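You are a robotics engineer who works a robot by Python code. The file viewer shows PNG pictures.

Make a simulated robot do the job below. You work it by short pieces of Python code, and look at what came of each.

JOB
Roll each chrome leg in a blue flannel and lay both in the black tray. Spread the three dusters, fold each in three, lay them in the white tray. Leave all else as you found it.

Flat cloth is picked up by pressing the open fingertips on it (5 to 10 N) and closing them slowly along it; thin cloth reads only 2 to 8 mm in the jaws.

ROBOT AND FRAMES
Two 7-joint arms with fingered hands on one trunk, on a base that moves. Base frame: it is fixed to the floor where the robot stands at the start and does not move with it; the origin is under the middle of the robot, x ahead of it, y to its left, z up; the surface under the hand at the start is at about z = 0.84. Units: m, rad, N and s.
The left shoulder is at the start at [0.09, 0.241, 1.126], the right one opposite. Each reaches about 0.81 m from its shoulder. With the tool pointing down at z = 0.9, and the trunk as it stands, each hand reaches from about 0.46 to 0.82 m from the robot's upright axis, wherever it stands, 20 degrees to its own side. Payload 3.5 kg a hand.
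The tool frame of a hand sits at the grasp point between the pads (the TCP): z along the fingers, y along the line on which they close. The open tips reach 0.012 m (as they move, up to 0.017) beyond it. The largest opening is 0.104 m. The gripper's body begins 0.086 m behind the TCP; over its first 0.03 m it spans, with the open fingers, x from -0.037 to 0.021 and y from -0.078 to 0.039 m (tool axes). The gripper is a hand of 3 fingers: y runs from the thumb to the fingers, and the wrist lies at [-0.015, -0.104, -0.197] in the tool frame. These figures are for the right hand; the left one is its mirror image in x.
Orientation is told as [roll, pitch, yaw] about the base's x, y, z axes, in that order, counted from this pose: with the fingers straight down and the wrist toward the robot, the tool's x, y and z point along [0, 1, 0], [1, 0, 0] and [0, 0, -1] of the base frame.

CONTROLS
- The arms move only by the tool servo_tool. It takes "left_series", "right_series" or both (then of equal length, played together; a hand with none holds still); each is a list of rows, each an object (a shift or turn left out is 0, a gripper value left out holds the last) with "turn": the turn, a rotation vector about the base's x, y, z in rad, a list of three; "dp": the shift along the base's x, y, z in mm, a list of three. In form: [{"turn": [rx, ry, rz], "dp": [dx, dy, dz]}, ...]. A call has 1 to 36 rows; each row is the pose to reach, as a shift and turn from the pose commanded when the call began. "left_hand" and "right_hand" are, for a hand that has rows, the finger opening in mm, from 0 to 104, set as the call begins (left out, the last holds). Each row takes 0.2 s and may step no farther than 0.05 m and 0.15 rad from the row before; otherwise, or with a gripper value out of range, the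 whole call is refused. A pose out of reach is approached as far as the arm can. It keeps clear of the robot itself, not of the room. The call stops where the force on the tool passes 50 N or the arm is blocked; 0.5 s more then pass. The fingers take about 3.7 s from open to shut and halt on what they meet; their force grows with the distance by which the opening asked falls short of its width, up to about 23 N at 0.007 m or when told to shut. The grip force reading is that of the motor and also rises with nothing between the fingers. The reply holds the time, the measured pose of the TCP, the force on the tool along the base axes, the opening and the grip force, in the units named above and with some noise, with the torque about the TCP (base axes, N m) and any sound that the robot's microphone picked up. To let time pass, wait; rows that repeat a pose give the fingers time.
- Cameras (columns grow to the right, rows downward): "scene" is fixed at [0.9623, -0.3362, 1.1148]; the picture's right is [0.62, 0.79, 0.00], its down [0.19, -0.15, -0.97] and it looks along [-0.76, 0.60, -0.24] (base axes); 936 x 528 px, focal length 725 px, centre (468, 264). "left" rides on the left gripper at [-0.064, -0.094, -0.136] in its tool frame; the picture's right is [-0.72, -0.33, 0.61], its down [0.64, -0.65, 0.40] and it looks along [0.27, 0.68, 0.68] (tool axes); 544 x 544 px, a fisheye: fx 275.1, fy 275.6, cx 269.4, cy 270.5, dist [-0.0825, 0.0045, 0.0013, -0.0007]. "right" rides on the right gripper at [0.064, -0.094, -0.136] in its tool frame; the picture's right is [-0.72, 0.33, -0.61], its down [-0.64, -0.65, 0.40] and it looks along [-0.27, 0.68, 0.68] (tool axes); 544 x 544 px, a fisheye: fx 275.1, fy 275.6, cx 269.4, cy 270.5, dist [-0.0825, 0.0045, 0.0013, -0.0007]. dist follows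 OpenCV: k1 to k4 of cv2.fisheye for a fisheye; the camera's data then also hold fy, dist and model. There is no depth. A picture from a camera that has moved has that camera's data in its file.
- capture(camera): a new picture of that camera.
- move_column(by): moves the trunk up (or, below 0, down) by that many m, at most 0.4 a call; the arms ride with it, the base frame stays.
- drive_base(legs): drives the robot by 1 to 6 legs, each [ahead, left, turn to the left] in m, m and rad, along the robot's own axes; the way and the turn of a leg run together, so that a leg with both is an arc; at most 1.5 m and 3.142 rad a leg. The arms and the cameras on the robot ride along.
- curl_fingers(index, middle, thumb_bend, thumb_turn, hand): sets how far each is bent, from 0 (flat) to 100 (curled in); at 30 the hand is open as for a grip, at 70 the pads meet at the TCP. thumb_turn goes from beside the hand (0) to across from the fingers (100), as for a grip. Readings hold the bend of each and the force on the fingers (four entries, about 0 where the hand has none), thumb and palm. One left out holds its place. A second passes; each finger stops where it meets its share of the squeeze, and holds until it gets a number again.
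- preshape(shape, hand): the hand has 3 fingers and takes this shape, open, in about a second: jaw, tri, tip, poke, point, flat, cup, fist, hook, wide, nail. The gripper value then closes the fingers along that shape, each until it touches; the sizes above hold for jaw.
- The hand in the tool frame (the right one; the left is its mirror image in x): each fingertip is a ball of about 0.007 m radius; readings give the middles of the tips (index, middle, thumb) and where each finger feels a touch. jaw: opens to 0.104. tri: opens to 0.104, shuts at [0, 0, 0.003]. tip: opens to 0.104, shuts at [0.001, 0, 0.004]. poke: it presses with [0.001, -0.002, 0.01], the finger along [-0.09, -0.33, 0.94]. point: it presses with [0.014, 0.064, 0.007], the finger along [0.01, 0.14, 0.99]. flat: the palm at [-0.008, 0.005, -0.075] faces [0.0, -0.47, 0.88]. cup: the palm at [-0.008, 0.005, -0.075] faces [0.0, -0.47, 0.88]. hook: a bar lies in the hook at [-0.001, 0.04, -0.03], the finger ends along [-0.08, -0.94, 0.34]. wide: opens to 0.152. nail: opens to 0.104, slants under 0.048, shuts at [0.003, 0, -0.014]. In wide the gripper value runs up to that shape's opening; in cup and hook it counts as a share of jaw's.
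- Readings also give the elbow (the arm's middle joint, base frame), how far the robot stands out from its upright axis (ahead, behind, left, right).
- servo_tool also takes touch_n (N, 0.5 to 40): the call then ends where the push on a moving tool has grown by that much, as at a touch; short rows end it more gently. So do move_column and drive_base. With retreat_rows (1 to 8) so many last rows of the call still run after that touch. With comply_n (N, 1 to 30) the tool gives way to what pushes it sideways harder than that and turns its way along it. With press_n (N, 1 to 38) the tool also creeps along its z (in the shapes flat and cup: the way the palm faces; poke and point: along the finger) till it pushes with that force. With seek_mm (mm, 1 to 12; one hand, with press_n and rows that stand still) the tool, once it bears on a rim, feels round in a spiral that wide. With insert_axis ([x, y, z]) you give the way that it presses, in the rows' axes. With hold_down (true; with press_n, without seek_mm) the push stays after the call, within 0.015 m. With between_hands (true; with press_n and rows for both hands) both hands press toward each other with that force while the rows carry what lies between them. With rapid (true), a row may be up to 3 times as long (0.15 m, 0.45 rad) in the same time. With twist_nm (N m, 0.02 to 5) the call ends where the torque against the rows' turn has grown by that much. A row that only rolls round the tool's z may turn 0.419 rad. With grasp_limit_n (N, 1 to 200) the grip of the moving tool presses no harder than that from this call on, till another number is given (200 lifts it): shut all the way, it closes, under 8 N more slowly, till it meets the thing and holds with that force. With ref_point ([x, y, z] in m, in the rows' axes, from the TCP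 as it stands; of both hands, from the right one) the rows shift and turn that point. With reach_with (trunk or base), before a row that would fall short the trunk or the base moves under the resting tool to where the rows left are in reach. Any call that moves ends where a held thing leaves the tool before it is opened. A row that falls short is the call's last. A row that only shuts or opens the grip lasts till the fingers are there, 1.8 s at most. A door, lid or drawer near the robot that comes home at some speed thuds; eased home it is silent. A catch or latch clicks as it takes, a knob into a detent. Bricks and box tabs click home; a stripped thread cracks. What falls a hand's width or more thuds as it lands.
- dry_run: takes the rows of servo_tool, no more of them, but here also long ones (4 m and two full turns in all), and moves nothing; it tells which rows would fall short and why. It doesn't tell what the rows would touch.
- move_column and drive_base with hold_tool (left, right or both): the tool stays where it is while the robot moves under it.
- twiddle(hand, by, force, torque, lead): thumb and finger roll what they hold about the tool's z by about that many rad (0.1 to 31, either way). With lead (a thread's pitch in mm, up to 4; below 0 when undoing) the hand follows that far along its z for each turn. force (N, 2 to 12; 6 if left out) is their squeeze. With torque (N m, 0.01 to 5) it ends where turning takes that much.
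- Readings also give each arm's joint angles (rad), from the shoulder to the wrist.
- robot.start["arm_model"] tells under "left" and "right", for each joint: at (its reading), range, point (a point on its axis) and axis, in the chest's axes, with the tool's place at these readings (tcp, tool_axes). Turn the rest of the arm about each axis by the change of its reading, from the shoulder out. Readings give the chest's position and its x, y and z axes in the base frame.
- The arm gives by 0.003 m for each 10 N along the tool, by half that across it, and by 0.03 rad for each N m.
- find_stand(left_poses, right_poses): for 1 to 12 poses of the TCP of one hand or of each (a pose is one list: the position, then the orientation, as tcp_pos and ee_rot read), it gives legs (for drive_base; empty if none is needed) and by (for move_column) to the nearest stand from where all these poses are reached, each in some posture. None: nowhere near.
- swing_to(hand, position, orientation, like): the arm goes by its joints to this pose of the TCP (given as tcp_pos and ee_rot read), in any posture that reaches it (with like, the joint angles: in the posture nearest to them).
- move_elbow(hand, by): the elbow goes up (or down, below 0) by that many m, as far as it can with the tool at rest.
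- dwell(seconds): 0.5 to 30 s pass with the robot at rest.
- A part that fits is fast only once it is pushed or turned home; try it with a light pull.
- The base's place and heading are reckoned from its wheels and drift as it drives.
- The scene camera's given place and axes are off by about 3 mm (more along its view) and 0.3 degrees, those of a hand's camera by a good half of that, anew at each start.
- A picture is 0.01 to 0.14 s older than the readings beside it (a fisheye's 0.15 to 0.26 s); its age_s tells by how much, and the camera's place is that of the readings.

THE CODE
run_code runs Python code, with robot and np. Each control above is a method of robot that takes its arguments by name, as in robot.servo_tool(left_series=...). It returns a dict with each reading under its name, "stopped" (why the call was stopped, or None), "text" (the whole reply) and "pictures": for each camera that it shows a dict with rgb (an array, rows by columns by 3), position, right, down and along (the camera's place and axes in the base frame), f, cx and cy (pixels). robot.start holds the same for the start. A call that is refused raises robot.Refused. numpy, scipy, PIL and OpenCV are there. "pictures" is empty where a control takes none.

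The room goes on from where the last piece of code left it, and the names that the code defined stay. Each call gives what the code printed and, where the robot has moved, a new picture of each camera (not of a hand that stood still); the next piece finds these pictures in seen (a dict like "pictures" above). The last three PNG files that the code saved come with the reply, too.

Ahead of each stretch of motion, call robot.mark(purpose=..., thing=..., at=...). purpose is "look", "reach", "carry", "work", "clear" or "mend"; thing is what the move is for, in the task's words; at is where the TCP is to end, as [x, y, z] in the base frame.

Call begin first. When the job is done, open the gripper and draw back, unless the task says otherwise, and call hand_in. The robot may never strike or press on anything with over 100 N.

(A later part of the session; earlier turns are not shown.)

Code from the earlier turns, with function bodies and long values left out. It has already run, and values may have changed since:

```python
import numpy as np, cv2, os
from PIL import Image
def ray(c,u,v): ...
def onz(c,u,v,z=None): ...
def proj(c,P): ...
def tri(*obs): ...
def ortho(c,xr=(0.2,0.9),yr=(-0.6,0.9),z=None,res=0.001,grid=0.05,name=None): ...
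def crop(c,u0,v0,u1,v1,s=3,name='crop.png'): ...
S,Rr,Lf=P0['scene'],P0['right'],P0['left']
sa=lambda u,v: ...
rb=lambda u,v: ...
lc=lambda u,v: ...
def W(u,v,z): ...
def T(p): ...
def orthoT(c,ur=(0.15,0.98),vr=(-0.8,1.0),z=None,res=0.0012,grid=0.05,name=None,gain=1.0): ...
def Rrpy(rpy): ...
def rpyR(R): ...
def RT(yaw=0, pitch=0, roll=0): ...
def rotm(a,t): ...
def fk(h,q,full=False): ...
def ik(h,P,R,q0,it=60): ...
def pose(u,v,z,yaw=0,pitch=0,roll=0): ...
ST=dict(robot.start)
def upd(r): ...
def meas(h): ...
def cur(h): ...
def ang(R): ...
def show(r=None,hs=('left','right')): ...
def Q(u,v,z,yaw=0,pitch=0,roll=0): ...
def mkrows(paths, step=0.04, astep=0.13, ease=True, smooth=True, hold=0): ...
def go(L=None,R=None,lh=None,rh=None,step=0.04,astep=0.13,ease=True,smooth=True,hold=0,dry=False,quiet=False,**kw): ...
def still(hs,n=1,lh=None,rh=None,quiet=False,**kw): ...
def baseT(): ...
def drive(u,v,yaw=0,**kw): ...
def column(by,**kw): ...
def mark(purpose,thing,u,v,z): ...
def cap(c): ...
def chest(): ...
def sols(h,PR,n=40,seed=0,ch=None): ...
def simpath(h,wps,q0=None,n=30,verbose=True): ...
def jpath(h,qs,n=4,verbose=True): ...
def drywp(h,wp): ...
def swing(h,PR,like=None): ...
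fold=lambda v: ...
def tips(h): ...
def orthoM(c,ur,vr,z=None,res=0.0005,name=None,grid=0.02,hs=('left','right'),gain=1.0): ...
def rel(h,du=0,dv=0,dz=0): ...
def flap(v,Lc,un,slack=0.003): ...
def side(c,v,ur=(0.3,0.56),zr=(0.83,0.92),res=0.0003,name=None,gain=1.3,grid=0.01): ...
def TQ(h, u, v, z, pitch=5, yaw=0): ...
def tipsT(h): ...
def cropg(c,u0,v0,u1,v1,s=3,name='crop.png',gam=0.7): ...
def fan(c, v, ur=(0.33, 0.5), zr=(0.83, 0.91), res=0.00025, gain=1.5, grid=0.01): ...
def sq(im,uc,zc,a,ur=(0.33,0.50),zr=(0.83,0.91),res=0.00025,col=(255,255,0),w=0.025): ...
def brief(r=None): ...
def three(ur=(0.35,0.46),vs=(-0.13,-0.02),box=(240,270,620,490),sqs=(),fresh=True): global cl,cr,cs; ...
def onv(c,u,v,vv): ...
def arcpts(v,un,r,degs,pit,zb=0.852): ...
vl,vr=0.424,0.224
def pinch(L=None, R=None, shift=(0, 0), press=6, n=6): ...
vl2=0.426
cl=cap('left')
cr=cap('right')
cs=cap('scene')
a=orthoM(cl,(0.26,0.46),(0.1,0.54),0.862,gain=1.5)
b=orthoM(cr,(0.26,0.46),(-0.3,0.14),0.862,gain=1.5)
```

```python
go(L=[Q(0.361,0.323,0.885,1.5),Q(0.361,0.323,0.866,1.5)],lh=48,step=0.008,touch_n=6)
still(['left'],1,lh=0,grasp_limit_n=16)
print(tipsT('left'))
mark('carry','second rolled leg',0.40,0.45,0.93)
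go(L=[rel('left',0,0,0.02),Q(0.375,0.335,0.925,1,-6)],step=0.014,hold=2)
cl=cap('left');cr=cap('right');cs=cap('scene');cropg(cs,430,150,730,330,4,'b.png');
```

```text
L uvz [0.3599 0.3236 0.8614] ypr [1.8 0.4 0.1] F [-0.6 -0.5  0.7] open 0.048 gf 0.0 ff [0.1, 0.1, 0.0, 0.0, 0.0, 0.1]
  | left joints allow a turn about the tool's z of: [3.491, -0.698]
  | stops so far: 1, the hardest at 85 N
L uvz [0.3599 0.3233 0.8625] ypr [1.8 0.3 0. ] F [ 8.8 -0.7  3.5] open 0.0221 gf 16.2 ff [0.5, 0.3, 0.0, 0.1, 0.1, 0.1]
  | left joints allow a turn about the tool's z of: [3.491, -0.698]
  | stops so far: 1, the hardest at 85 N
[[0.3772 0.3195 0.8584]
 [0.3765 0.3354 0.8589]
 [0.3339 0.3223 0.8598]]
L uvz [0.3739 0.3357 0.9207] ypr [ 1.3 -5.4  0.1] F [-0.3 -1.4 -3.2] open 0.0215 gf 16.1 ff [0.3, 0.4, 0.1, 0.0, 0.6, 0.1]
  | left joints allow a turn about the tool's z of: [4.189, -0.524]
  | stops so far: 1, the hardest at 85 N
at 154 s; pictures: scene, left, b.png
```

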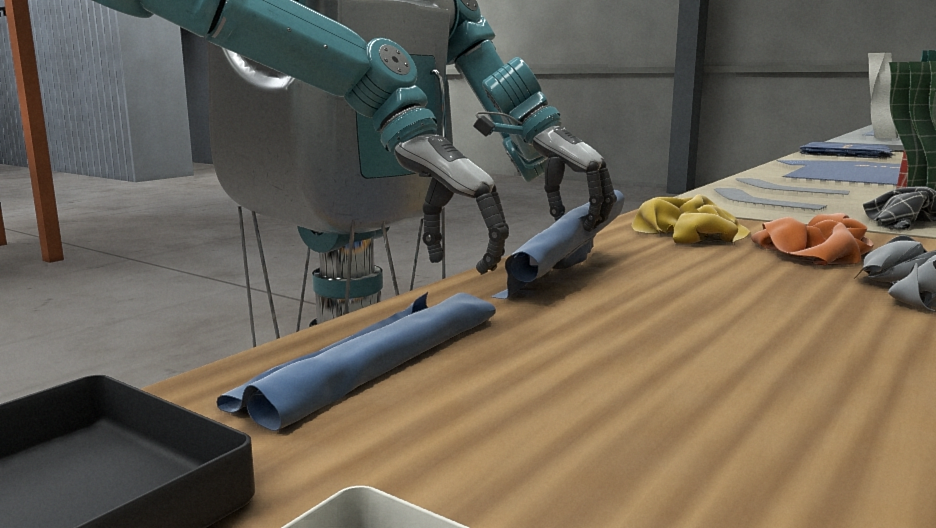

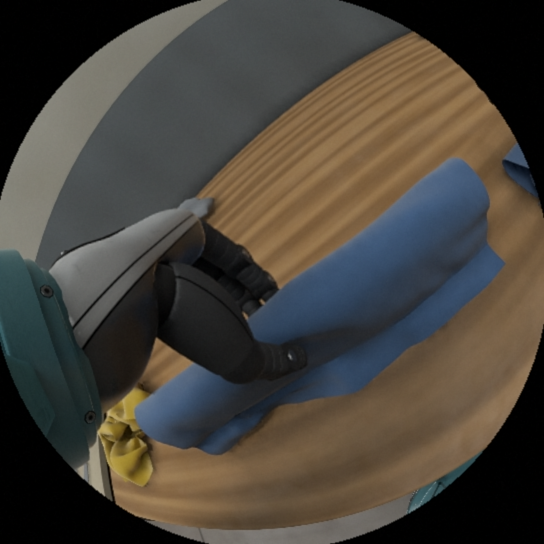

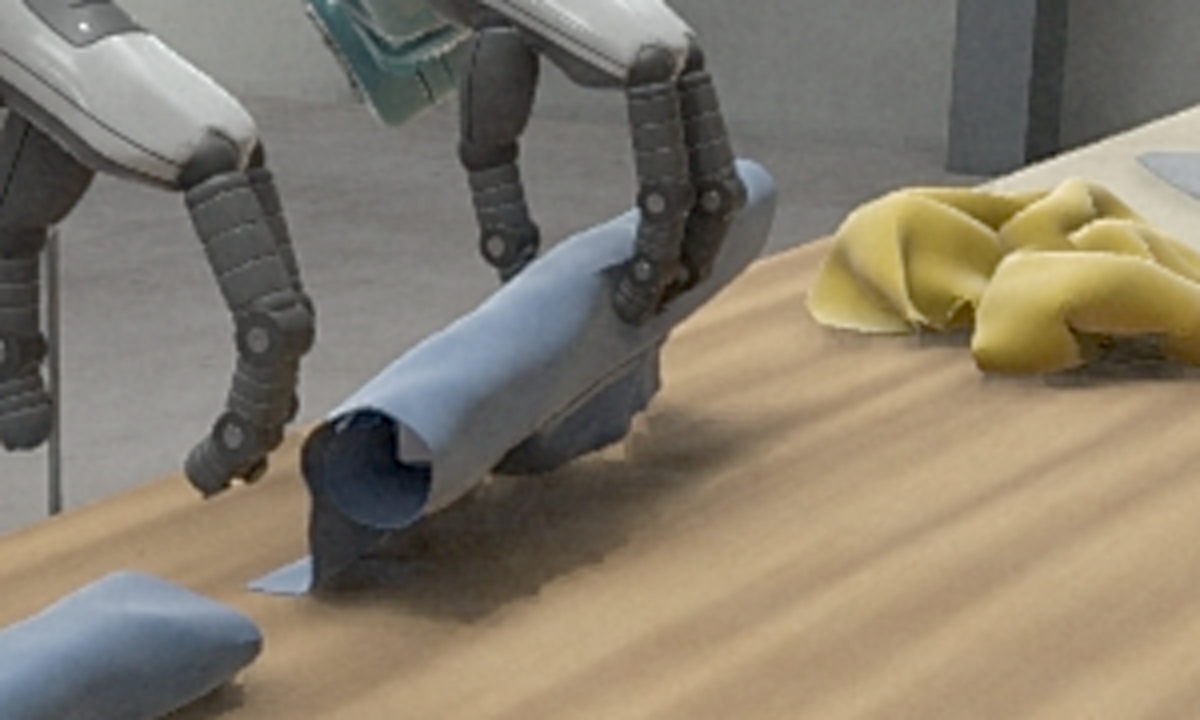

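```python
for vv in(0.18,0.19,0.2):print(onv(cs,530,265.3,vv))
print(onv(cs,*proj(cs,meas('left')[0]),T(meas('left')[0])[1]))
r=robot.capture(camera='scene');cs2=r['pictures']['scene']
print(np.abs(cs2['rgb'].astype(int)-cs['rgb'])[180:300,490:640].mean())
im=np.ascontiguousarray(cropg(cs,480,160,660,320,6,None))
for t in tips('left'):
    uv=proj(cs,t);cv2.circle(im,(int((uv[0]-480+.5)*6),int((uv[1]-160+.5)*6)),5,(255,0,0),-1)
p,R=meas('left')
for s in np.arange(-0.17,0.171,0.01):
    uv=proj(cs,p+R@np.array([s,-0.003,0.006]));cv2.circle(im,(int((uv[0]-480+.5)*6),int((uv[1]-160+.5)*6)),2,(255,255,0),-1)
Image.fromarray(im).save('a.png')
cropg(cr,0,0,300,330,3,'c.png');print(ST['left_wrist_torque'])
```

```text
[0.3729 0.18   0.8885]
[0.3671 0.19   0.8857]
[0.3614 0.2    0.8828]
[0.3739 0.3357 0.9207]
2.1750925925925926
[0.19, 0.03, 0.1]
at 154 s; pictures: a.png, c.png
```

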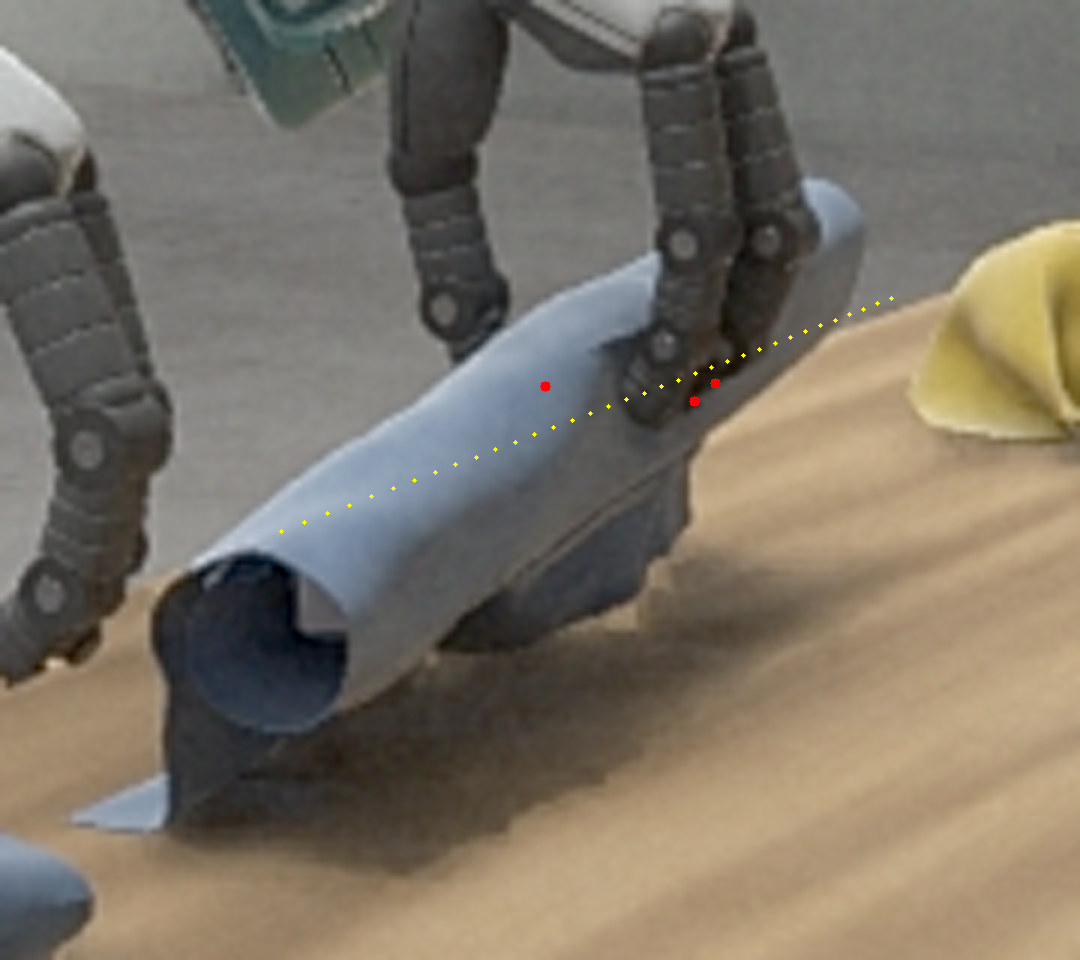

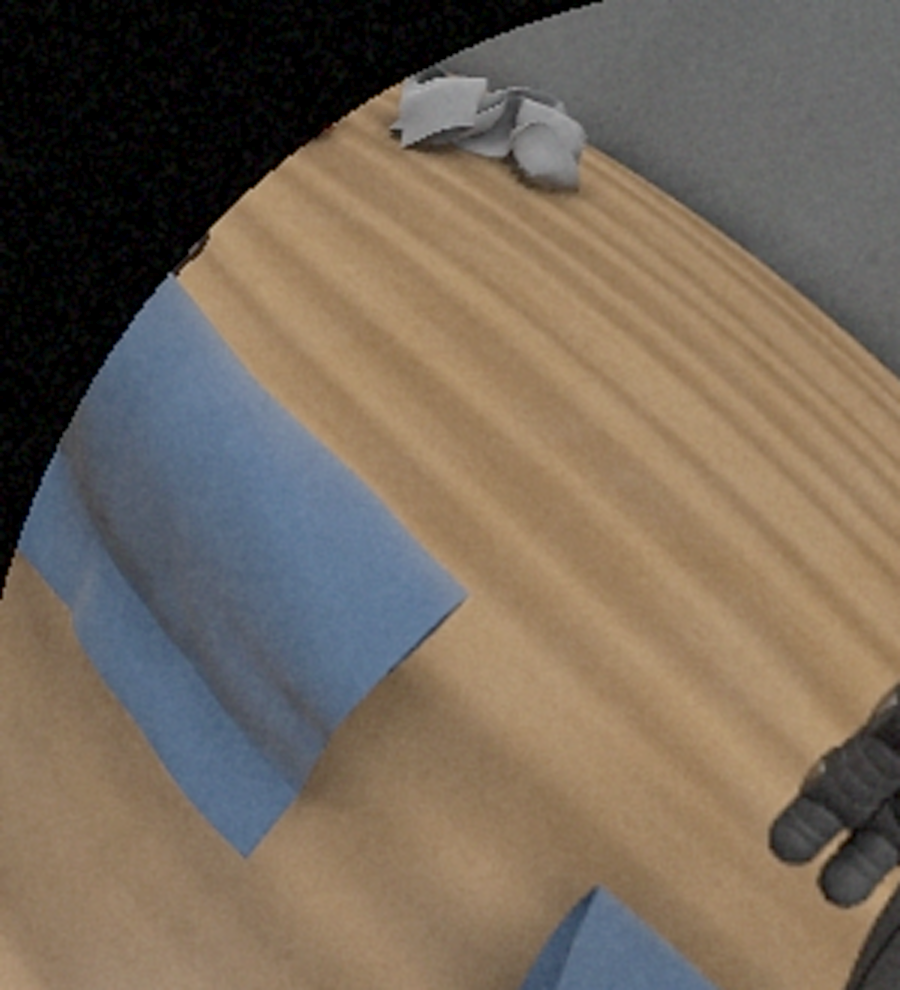

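```python
go(L=[Q(0.39,0.37,0.97,1,-6,-3),Q(0.40,0.42,0.99,0,-6,-6)],lh=0,grasp_limit_n=22,step=0.025)
mark('reach','first rolled leg',0.362,-0.075,0.863)
drive(-0.075,0.19)
cl=cap('left');cr=cap('right');cs=cap('scene');cropg(cs,380,100,730,330,4,'b.png')
orthoM(cr,(0.26,0.46),(-0.3,0.14),0.862,gain=1.5,res=0.0004,name='a.png')
print(ST['left_wrist_torque'])
```

```text
L uvz [0.3989 0.4208 0.9857] ypr [ 0.1 -5.5 -5.9] F [-0.6 -1.4 -2.8] open 0.0177 gf 21.8 ff [0.3, 0.6, 0.0, 0.1, 0.9, 0.1]
  | left joints allow a turn about the tool's z of: [4.189, -0.349]
  | stops so far: 1, the hardest at 85 N
base [-0.0797  0.1928 -0.0404]
L uvz [0.3963 0.2849 0.9859] ypr [ 0.3 -5.5 -5.8] F [-0.5 -1.7 -3.2] open 0.0175 gf 21.4 ff [0.4, 0.7, 0.0, 0.0, 0.9, 0.1]
R uvz [ 0.3587 -0.0772  0.9214] ypr [ 0.1 -0.2 -0.1] F [ 0.5 -0.5 -0.4] open 0.0548 gf 0.1 ff [0.0, 0.0, 0.0, 0.1, 0.1, 0.0]
  | stops so far: 1, the hardest at 85 N
[0.24, -0.03, 0.15]
at 158 s; pictures: scene, right, left, b.png, a.png
```

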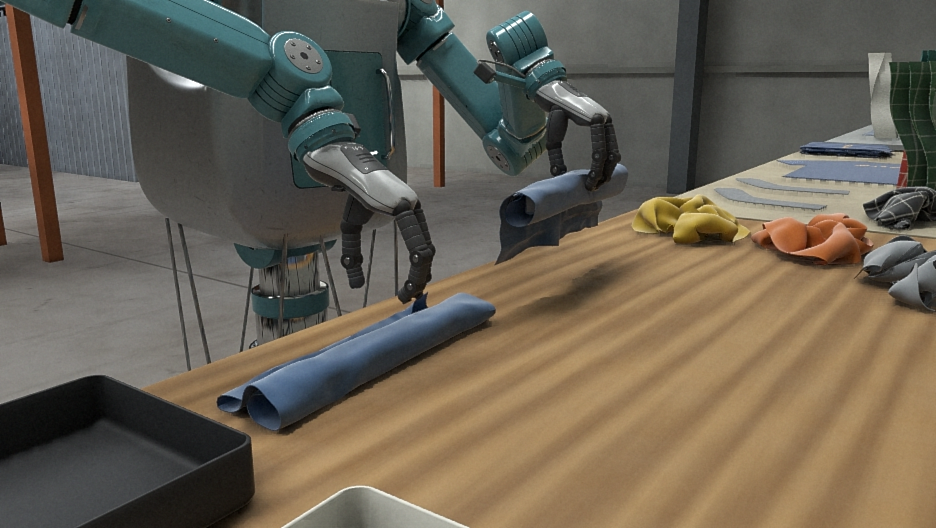

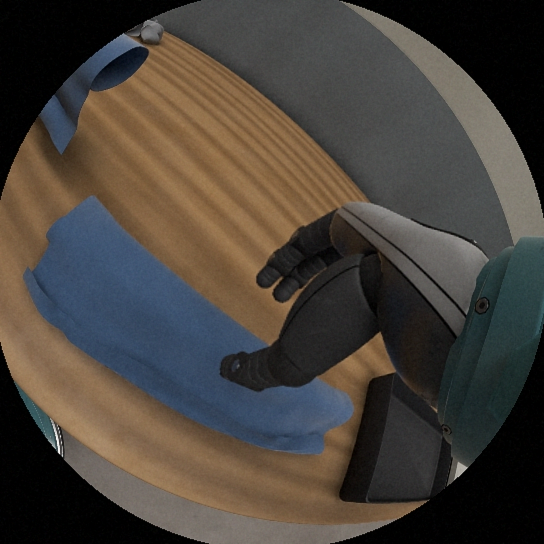

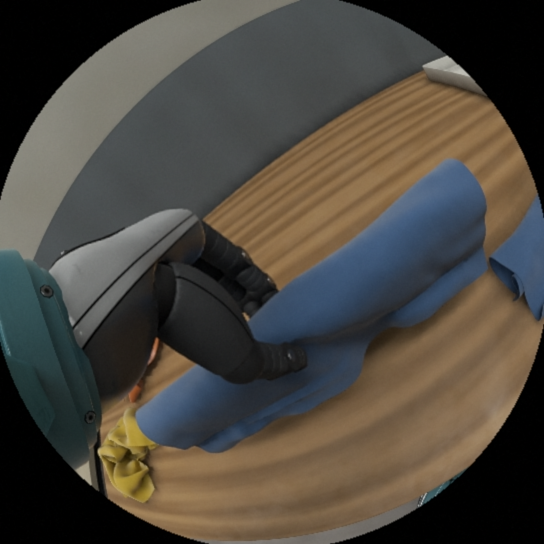

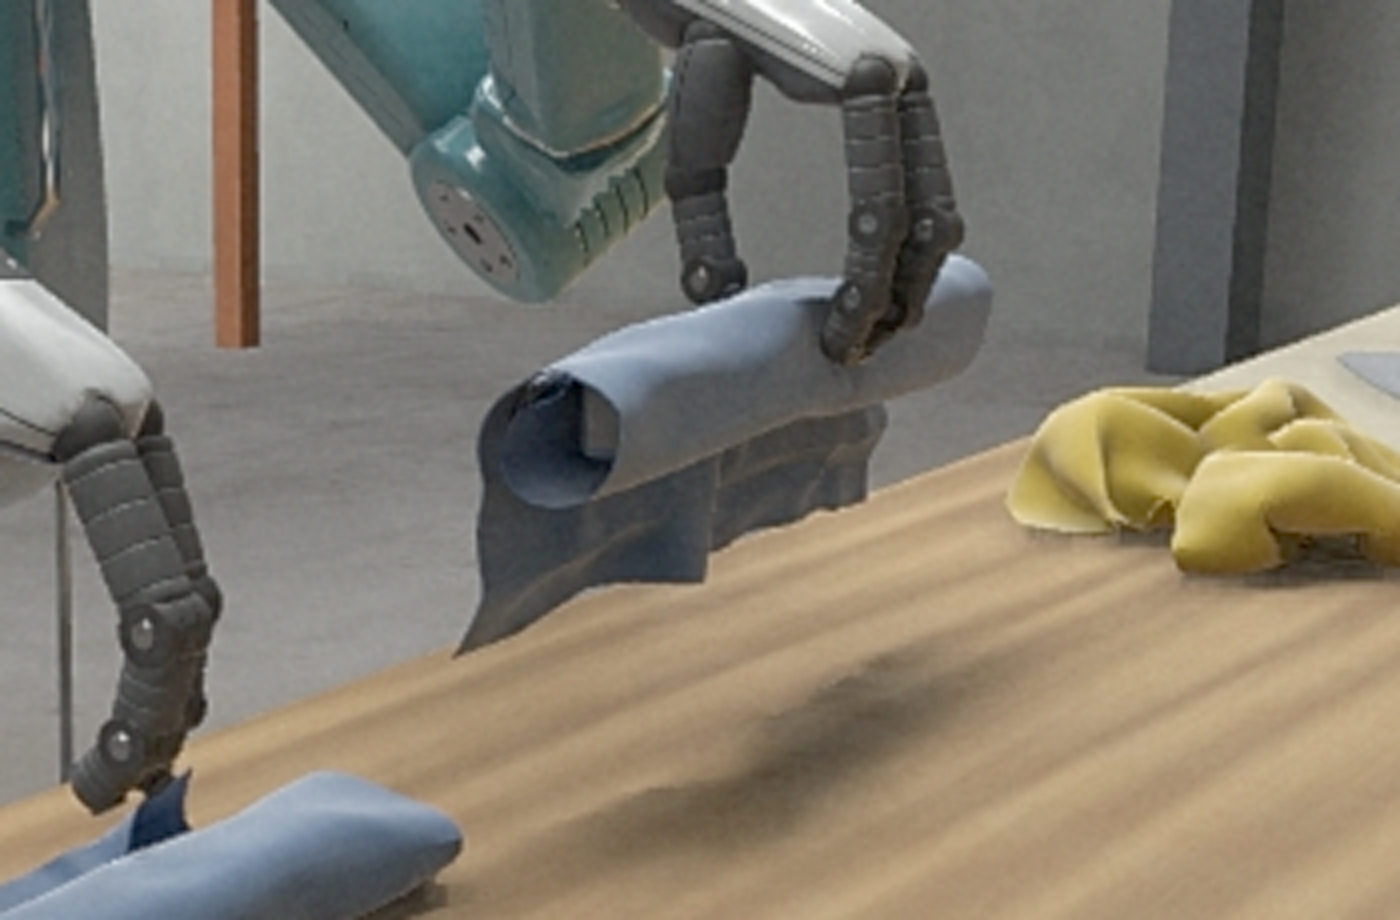

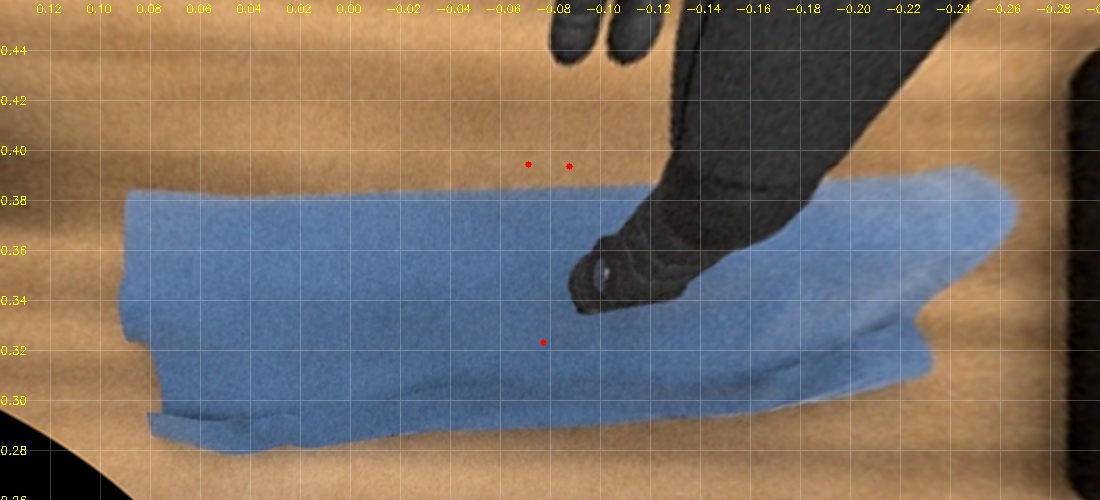

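```python
go(R=[Q(0.366,-0.086,0.888,2),Q(0.366,-0.086,0.866,2)],rh=52,step=0.008,touch_n=6)
still(['right'],1,rh=0,grasp_limit_n=20)
print(tipsT('right'))
mark('carry','first rolled leg',0.33,-0.52,0.867)
go(R=[rel('right',0,0,0.02),Q(0.38,-0.08,0.93,1,-4),Q(0.40,-0.06,0.985,0,-6)],L=[rel('left',0,0.02,0),rel('left',0,0.06,0),rel('left',0.004,0.10,0.004)],step=0.018,hold=1)
cl=cap('left');cr=cap('right');cs=cap('scene');cropg(cs,220,100,680,400,3,'b.png');
```

```text
R uvz [ 0.3663 -0.0856  0.8666] ypr [ 2.1  0.  -0.1] F [ 0.  -0.2 -0.4] open 0.0517 gf 0.0 ff [0.0, 0.0, 0.0, 0.1, 0.0, 0.0]
  | right joints allow a turn about the tool's z of: [5.585, -0.698]
  | stops so far: 1, the hardest at 85 N
R uvz [ 0.3663 -0.0853  0.8674] ypr [ 2.1 -0.1 -0.1] F [ 0.6 -0.5  1.8] open 0.0221 gf 20.5 ff [0.5, 0.8, 0.0, 0.0, 0.1, 0.1]
  | right joints allow a turn about the tool's z of: [5.585, -0.698]
  | stops so far: 1, the hardest at 85 N
[[ 0.3828 -0.0791  0.8616]
 [ 0.3833 -0.096   0.8624]
 [ 0.3414 -0.0864  0.8645]]
L uvz [0.4007 0.3851 0.9895] ypr [ 0.3 -5.5 -5.9] F [-0.1 -1.6 -2.9] open 0.0175 gf 21.6 ff [0.4, 0.6, 0.0, 0.0, 0.9, 0.0]
R uvz [ 0.4003 -0.0598  0.9854] ypr [ 0.  -5.9  0.1] F [-0.2 -0.2 -4.6] open 0.0196 gf 20.2 ff [0.5, 0.9, 0.1, 0.0, 0.3, 0.0]
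  | left joints allow a turn about the tool's z of: [4.014, -0.524]
  | right joints allow a turn about the tool's z of: [5.411, -0.698]
  | stops so far: 1, the hardest at 85 N
at 168 s; pictures: scene, right, left, b.png
```

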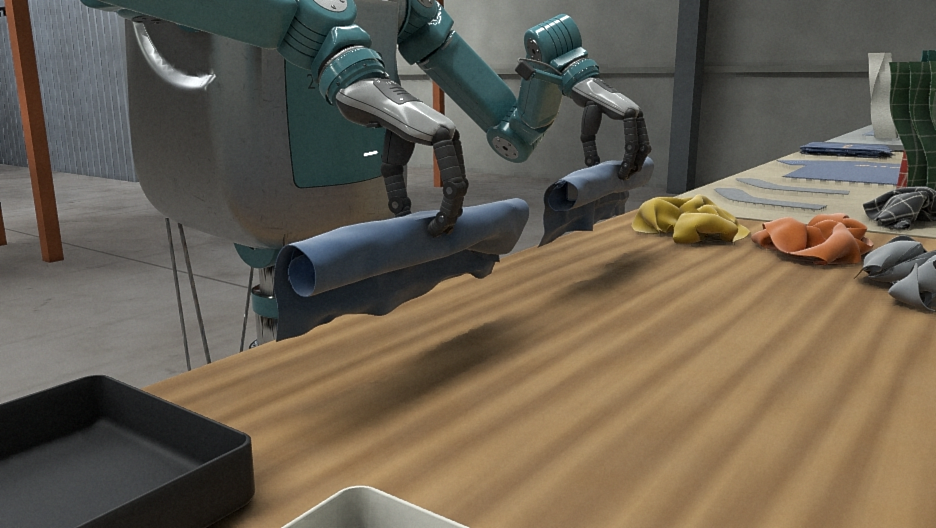

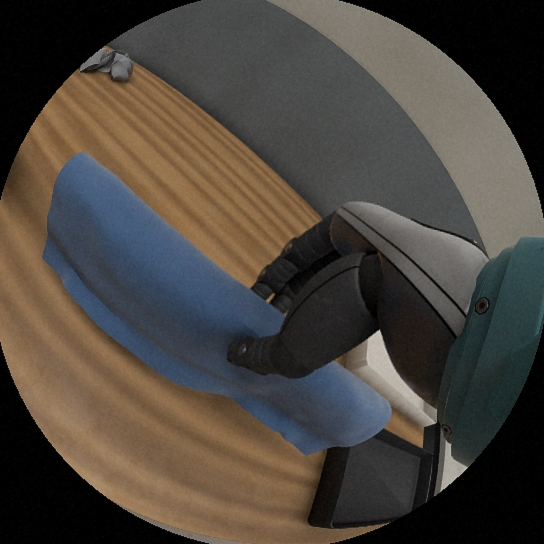

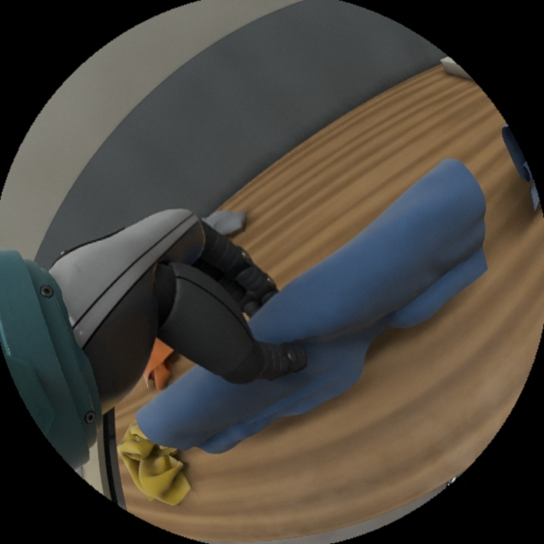

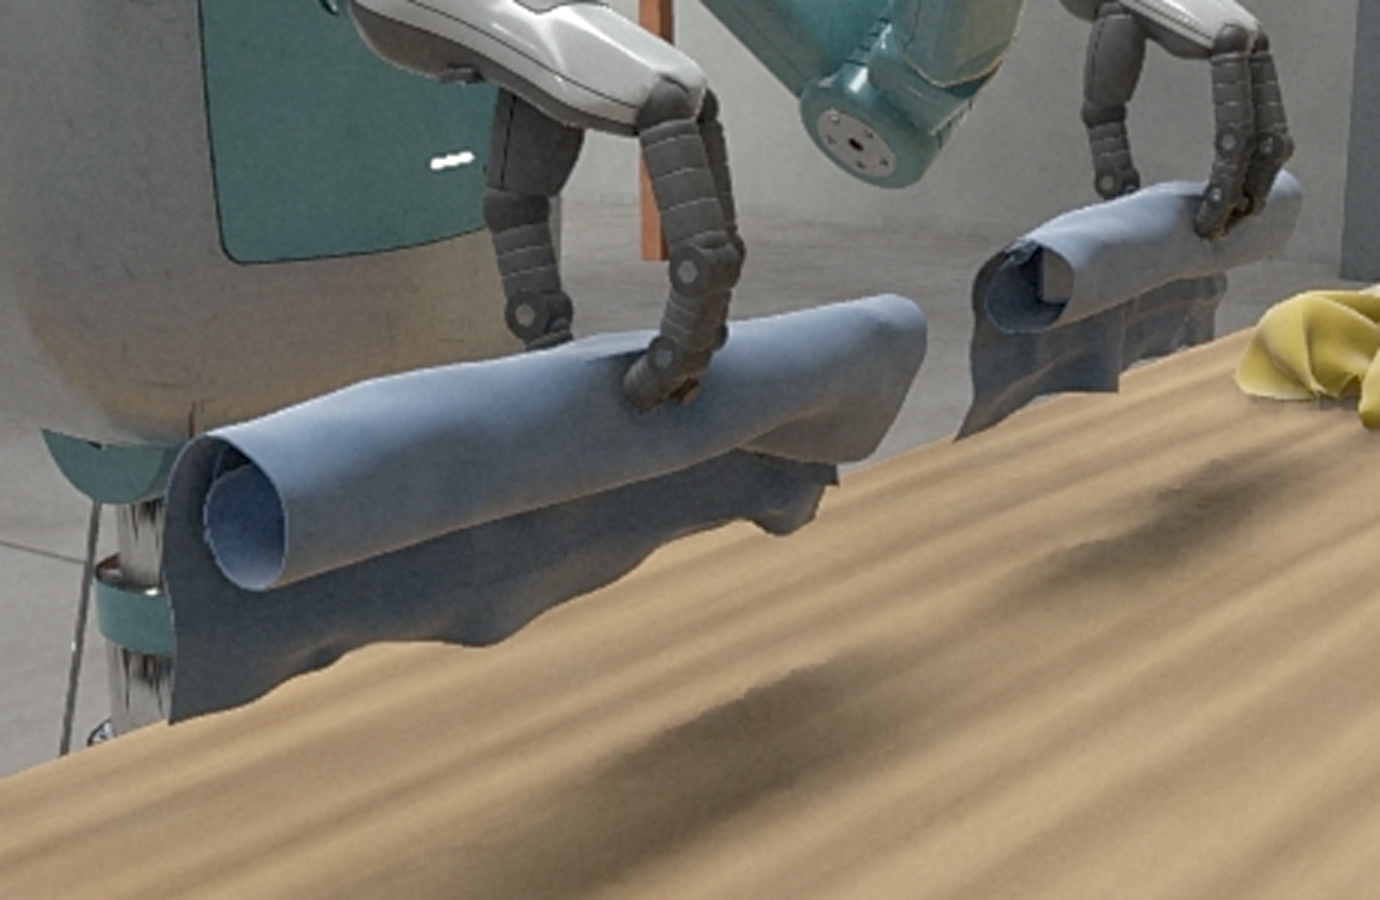

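```python
b=baseT()
for lat in(-0.06,-0.10,-0.14):
    v=b[1]+lat
    print(lat);simpath('left',[Q(0.44,v,0.96,0,-15,-6),Q(0.43,v,0.92,0,-20,-6),Q(0.385,v,0.868,0,-5,-6)])
    simpath('right',[Q(0.42,v,0.96,0,-15),Q(0.40,v,0.92,0,-20),Q(0.325,v,0.868,0,-5)])
print(drywp('left',[Q(0.44,b[1]+0.05,0.96,0,-15,-6),Q(0.44,b[1]-0.10,0.96,0,-15,-6),Q(0.385,b[1]-0.1,0.868,0,-5,-6)]))
```

```text
-0.06
[0.44   0.1323 0.96  ] [ 0.77 -0.02 -0.99  1.72 -0.16 -1.53  1.03] elbow [0.1782 0.4005 1.0113] err 0.0002
[0.43   0.1323 0.92  ] [ 0.68  0.03 -1.08  1.71 -0.31 -1.41  1.13] elbow [0.1555 0.4141 0.9919] err 0.0
[0.385  0.1323 0.868 ] [ 0.62  0.01 -1.04  1.69 -0.14 -1.49  1.09] elbow [0.1401 0.4087 0.9819] err 0.0
[0.42   0.1323 0.96  ] [ 1.59  0.43 -1.89  2.04 -2.71  1.47 -1.3 ] elbow [ 0.2636 -0.1505  1.205 ] err 0.0001
[0.4    0.1323 0.92  ] [ 1.67  0.29 -2.19  2.06 -2.83  1.5  -0.97] elbow [ 0.2751 -0.1147  1.221 ] err 0.0002
[0.325  0.1323 0.868 ] [ 1.59  0.29 -2.19  2.12 -2.69  1.45 -0.97] elbow [ 0.2725 -0.1151  1.1955] err 0.0
-0.1
[0.44   0.0923 0.96  ] [ 0.81 -0.13 -1.03  1.59 -0.19 -1.52  1.07] elbow [0.1827 0.3674 1.0223] err 0.0
[0.43   0.0923 0.92  ] [ 0.72 -0.08 -1.12  1.58 -0.34 -1.41  1.18] elbow [0.163  0.3802 1.0021] err 0.0
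[0.385  0.0923 0.868 ] [ 0.66 -0.1  -1.08  1.55 -0.17 -1.48  1.13] elbow [0.1468 0.3746 0.9915] err 0.0
[0.42   0.0923 0.96  ] [ 1.6   0.56 -1.9   2.11 -2.75  1.42 -1.33] elbow [ 0.2475 -0.1888  1.2082] err 0.0001
[0.4    0.0923 0.92  ] [ 1.85  0.28 -2.42  2.13 -2.83  1.4  -0.77] elbow [ 0.2737 -0.1158  1.2685] err 0.0
[0.325  0.0923 0.868 ] [ 1.77  0.28 -2.42  2.2  -2.7   1.32 -0.77] elbow [ 0.2753 -0.1155  1.2454] err 0.0
-0.14
[0.44   0.0523 0.96  ] [ 0.85 -0.24 -1.06  1.43 -0.22 -1.49  1.12] elbow [0.1844 0.3337 1.037 ] err 0.0
[0.43   0.0523 0.92  ] [ 0.77 -0.2  -1.16  1.42 -0.35 -1.39  1.23] elbow [0.1672 0.345  1.016 ] err 0.0
[0.385  0.0523 0.868 ] [ 0.7  -0.22 -1.11  1.39 -0.19 -1.45  1.18] elbow [0.151  0.3395 1.0052] err 0.0
[0.42   0.0523 0.96  ] [ 1.61  0.7  -1.92  2.17 -2.78  1.35 -1.37] elbow [ 0.2259 -0.2251  1.2116] err 0.0001
[0.4    0.0523 0.92  ] [ 1.94  0.32 -2.54  2.18 -2.83  1.33 -0.7 ] elbow [ 0.267  -0.1289  1.292 ] err 0.0129
[0.325  0.0523 0.868 ] [ 1.84  0.36 -2.54  2.25 -2.79  1.26 -0.73] elbow [ 0.2675 -0.1416  1.2611] err 0.0122
every row is in reach
at 168 s; pictures: scene
```

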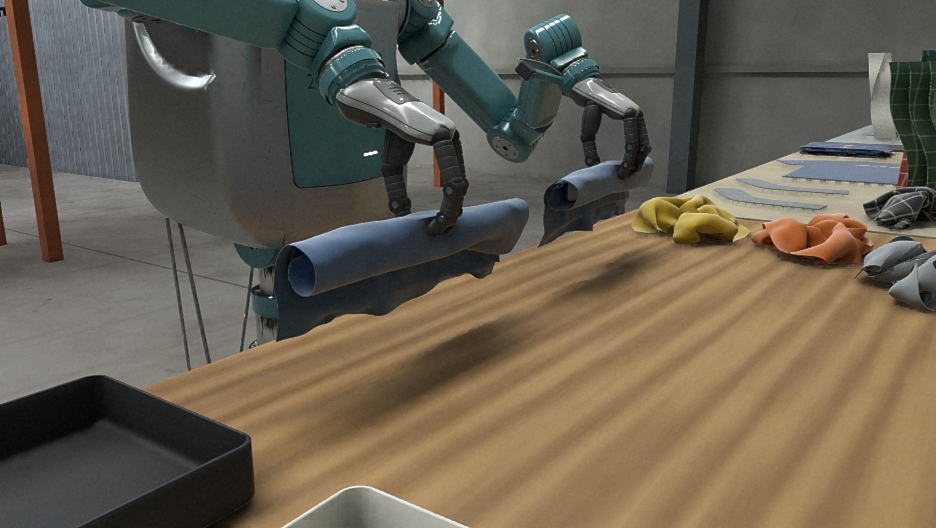

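```python
drive(-0.085,-0.385)
cl=cap('left');cr=cap('right');cs=cap('scene')
a=orthoM(cl,(0.2,0.55),(-0.8,-0.25),0.885,gain=1.8,res=0.0006);b=orthoM(cr,(0.2,0.55),(-0.8,-0.25),0.885,gain=1.8,res=0.0006)
Image.fromarray(np.hstack([a,b])).save('a.png')
```

```text
base [-0.0785 -0.3901  0.7617]
L uvz [ 0.399  -0.1901  0.9893] ypr [ 1.  -5.5 -5.9] F [-0.1 -0.5 -3. ] open 0.0174 gf 22.0 ff [0.4, 0.8, 0.0, 0.1, 0.9, 0.0]
R uvz [ 0.4033 -0.6349  0.9851] ypr [ 0.6 -5.9  0.1] F [ 0.4 -0.1 -4.3] open 0.0196 gf 19.9 ff [0.5, 0.9, 0.1, 0.0, 0.2, 0.0]
  | stops so far: 1, the hardest at 85 N
at 172 s; pictures: scene, right, left, a.png
```

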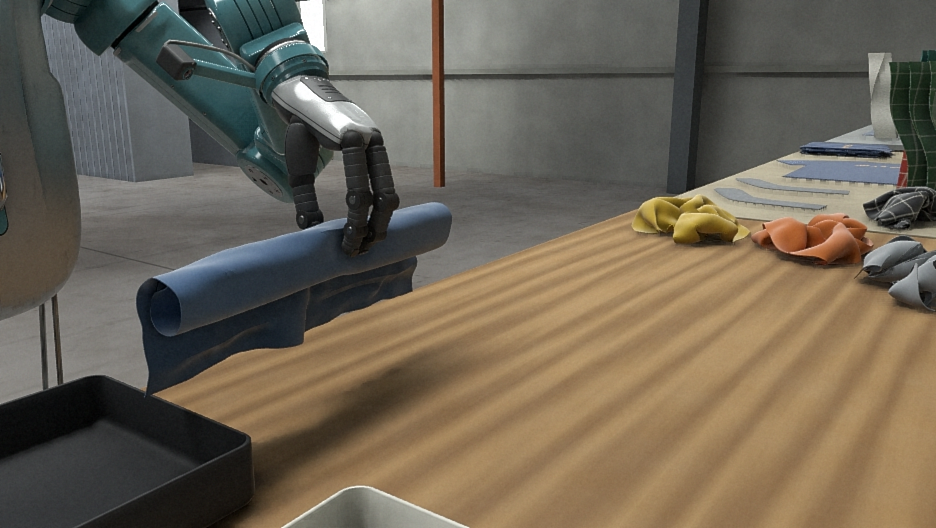

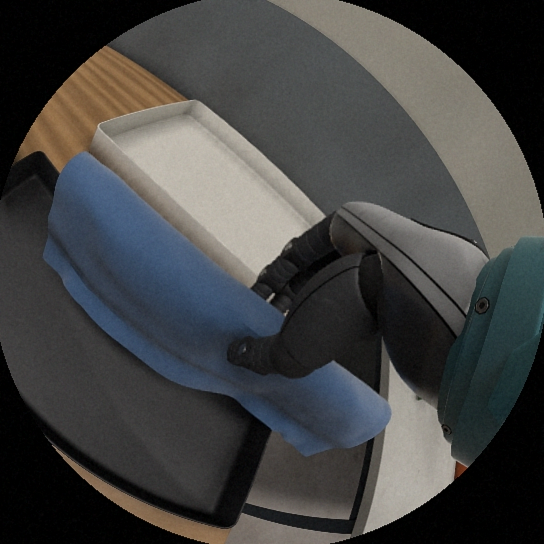

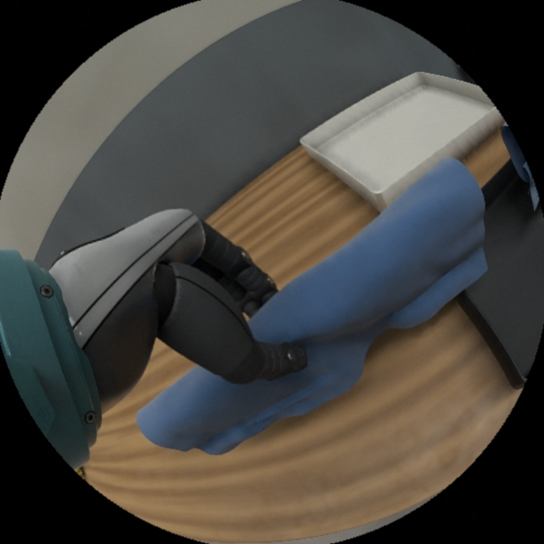

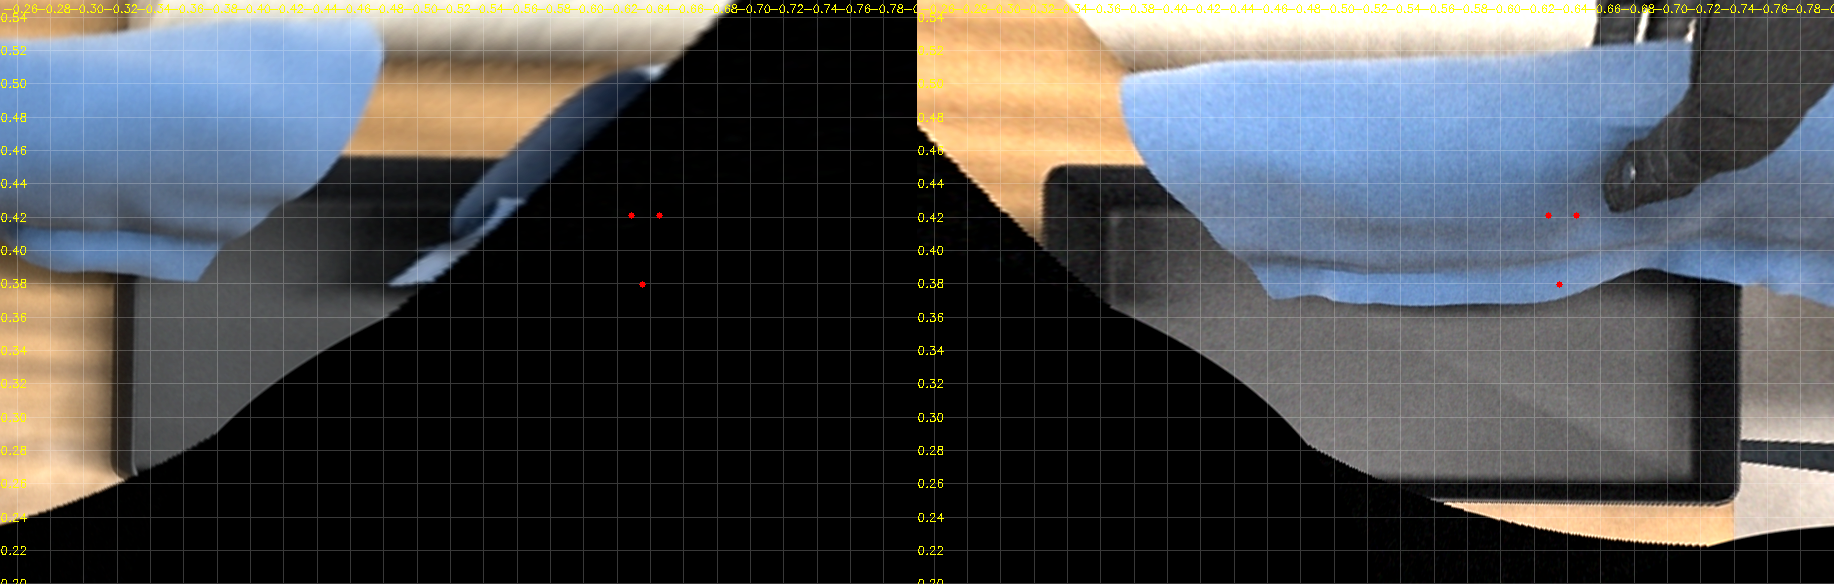

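```python
mark('carry','first rolled leg',0.311,-0.54,0.872)
vt=-0.540
Rw=[Q(0.425,-0.57,0.972,0,-8),Q(0.42,vt,0.945,-0.5,-10),Q(0.388,vt,0.917,-0.5,-10),Q(0.348,vt,0.894,-0.5,-7),Q(0.314,vt,0.879,-0.5,-2)]
print(drywp('right',Rw))
go(R=Rw,L=[rel('left',0,0.05,0)],step=0.014,hold=1)
cl=cap('left');cr=cap('right');cs=cap('scene');cropg(cs,0,280,300,528,4,'b.png');cropg(cl,340,100,544,400,4,'c.png');
```

```text
every row is in reach
L uvz [ 0.3989 -0.141   0.9892] ypr [ 0.9 -5.5 -5.8] F [ 0.1 -1.7 -2.9] open 0.0174 gf 22.5 ff [0.4, 0.8, 0.0, 0.0, 0.9, 0.0]
R uvz [ 0.3132 -0.5409  0.879 ] ypr [-0.4 -1.9 -0.2] F [ 1.6 -0.5 -4. ] open 0.0195 gf 20.4 ff [0.5, 0.8, 0.1, 0.0, 0.2, 0.0]
  | left joints allow a turn about the tool's z of: [3.84, -0.698]
  | right joints allow a turn about the tool's z of: [5.061, -1.222]
  | stops so far: 1, the hardest at 85 N
at 177 s; pictures: scene, right, left, b.png, c.png
```

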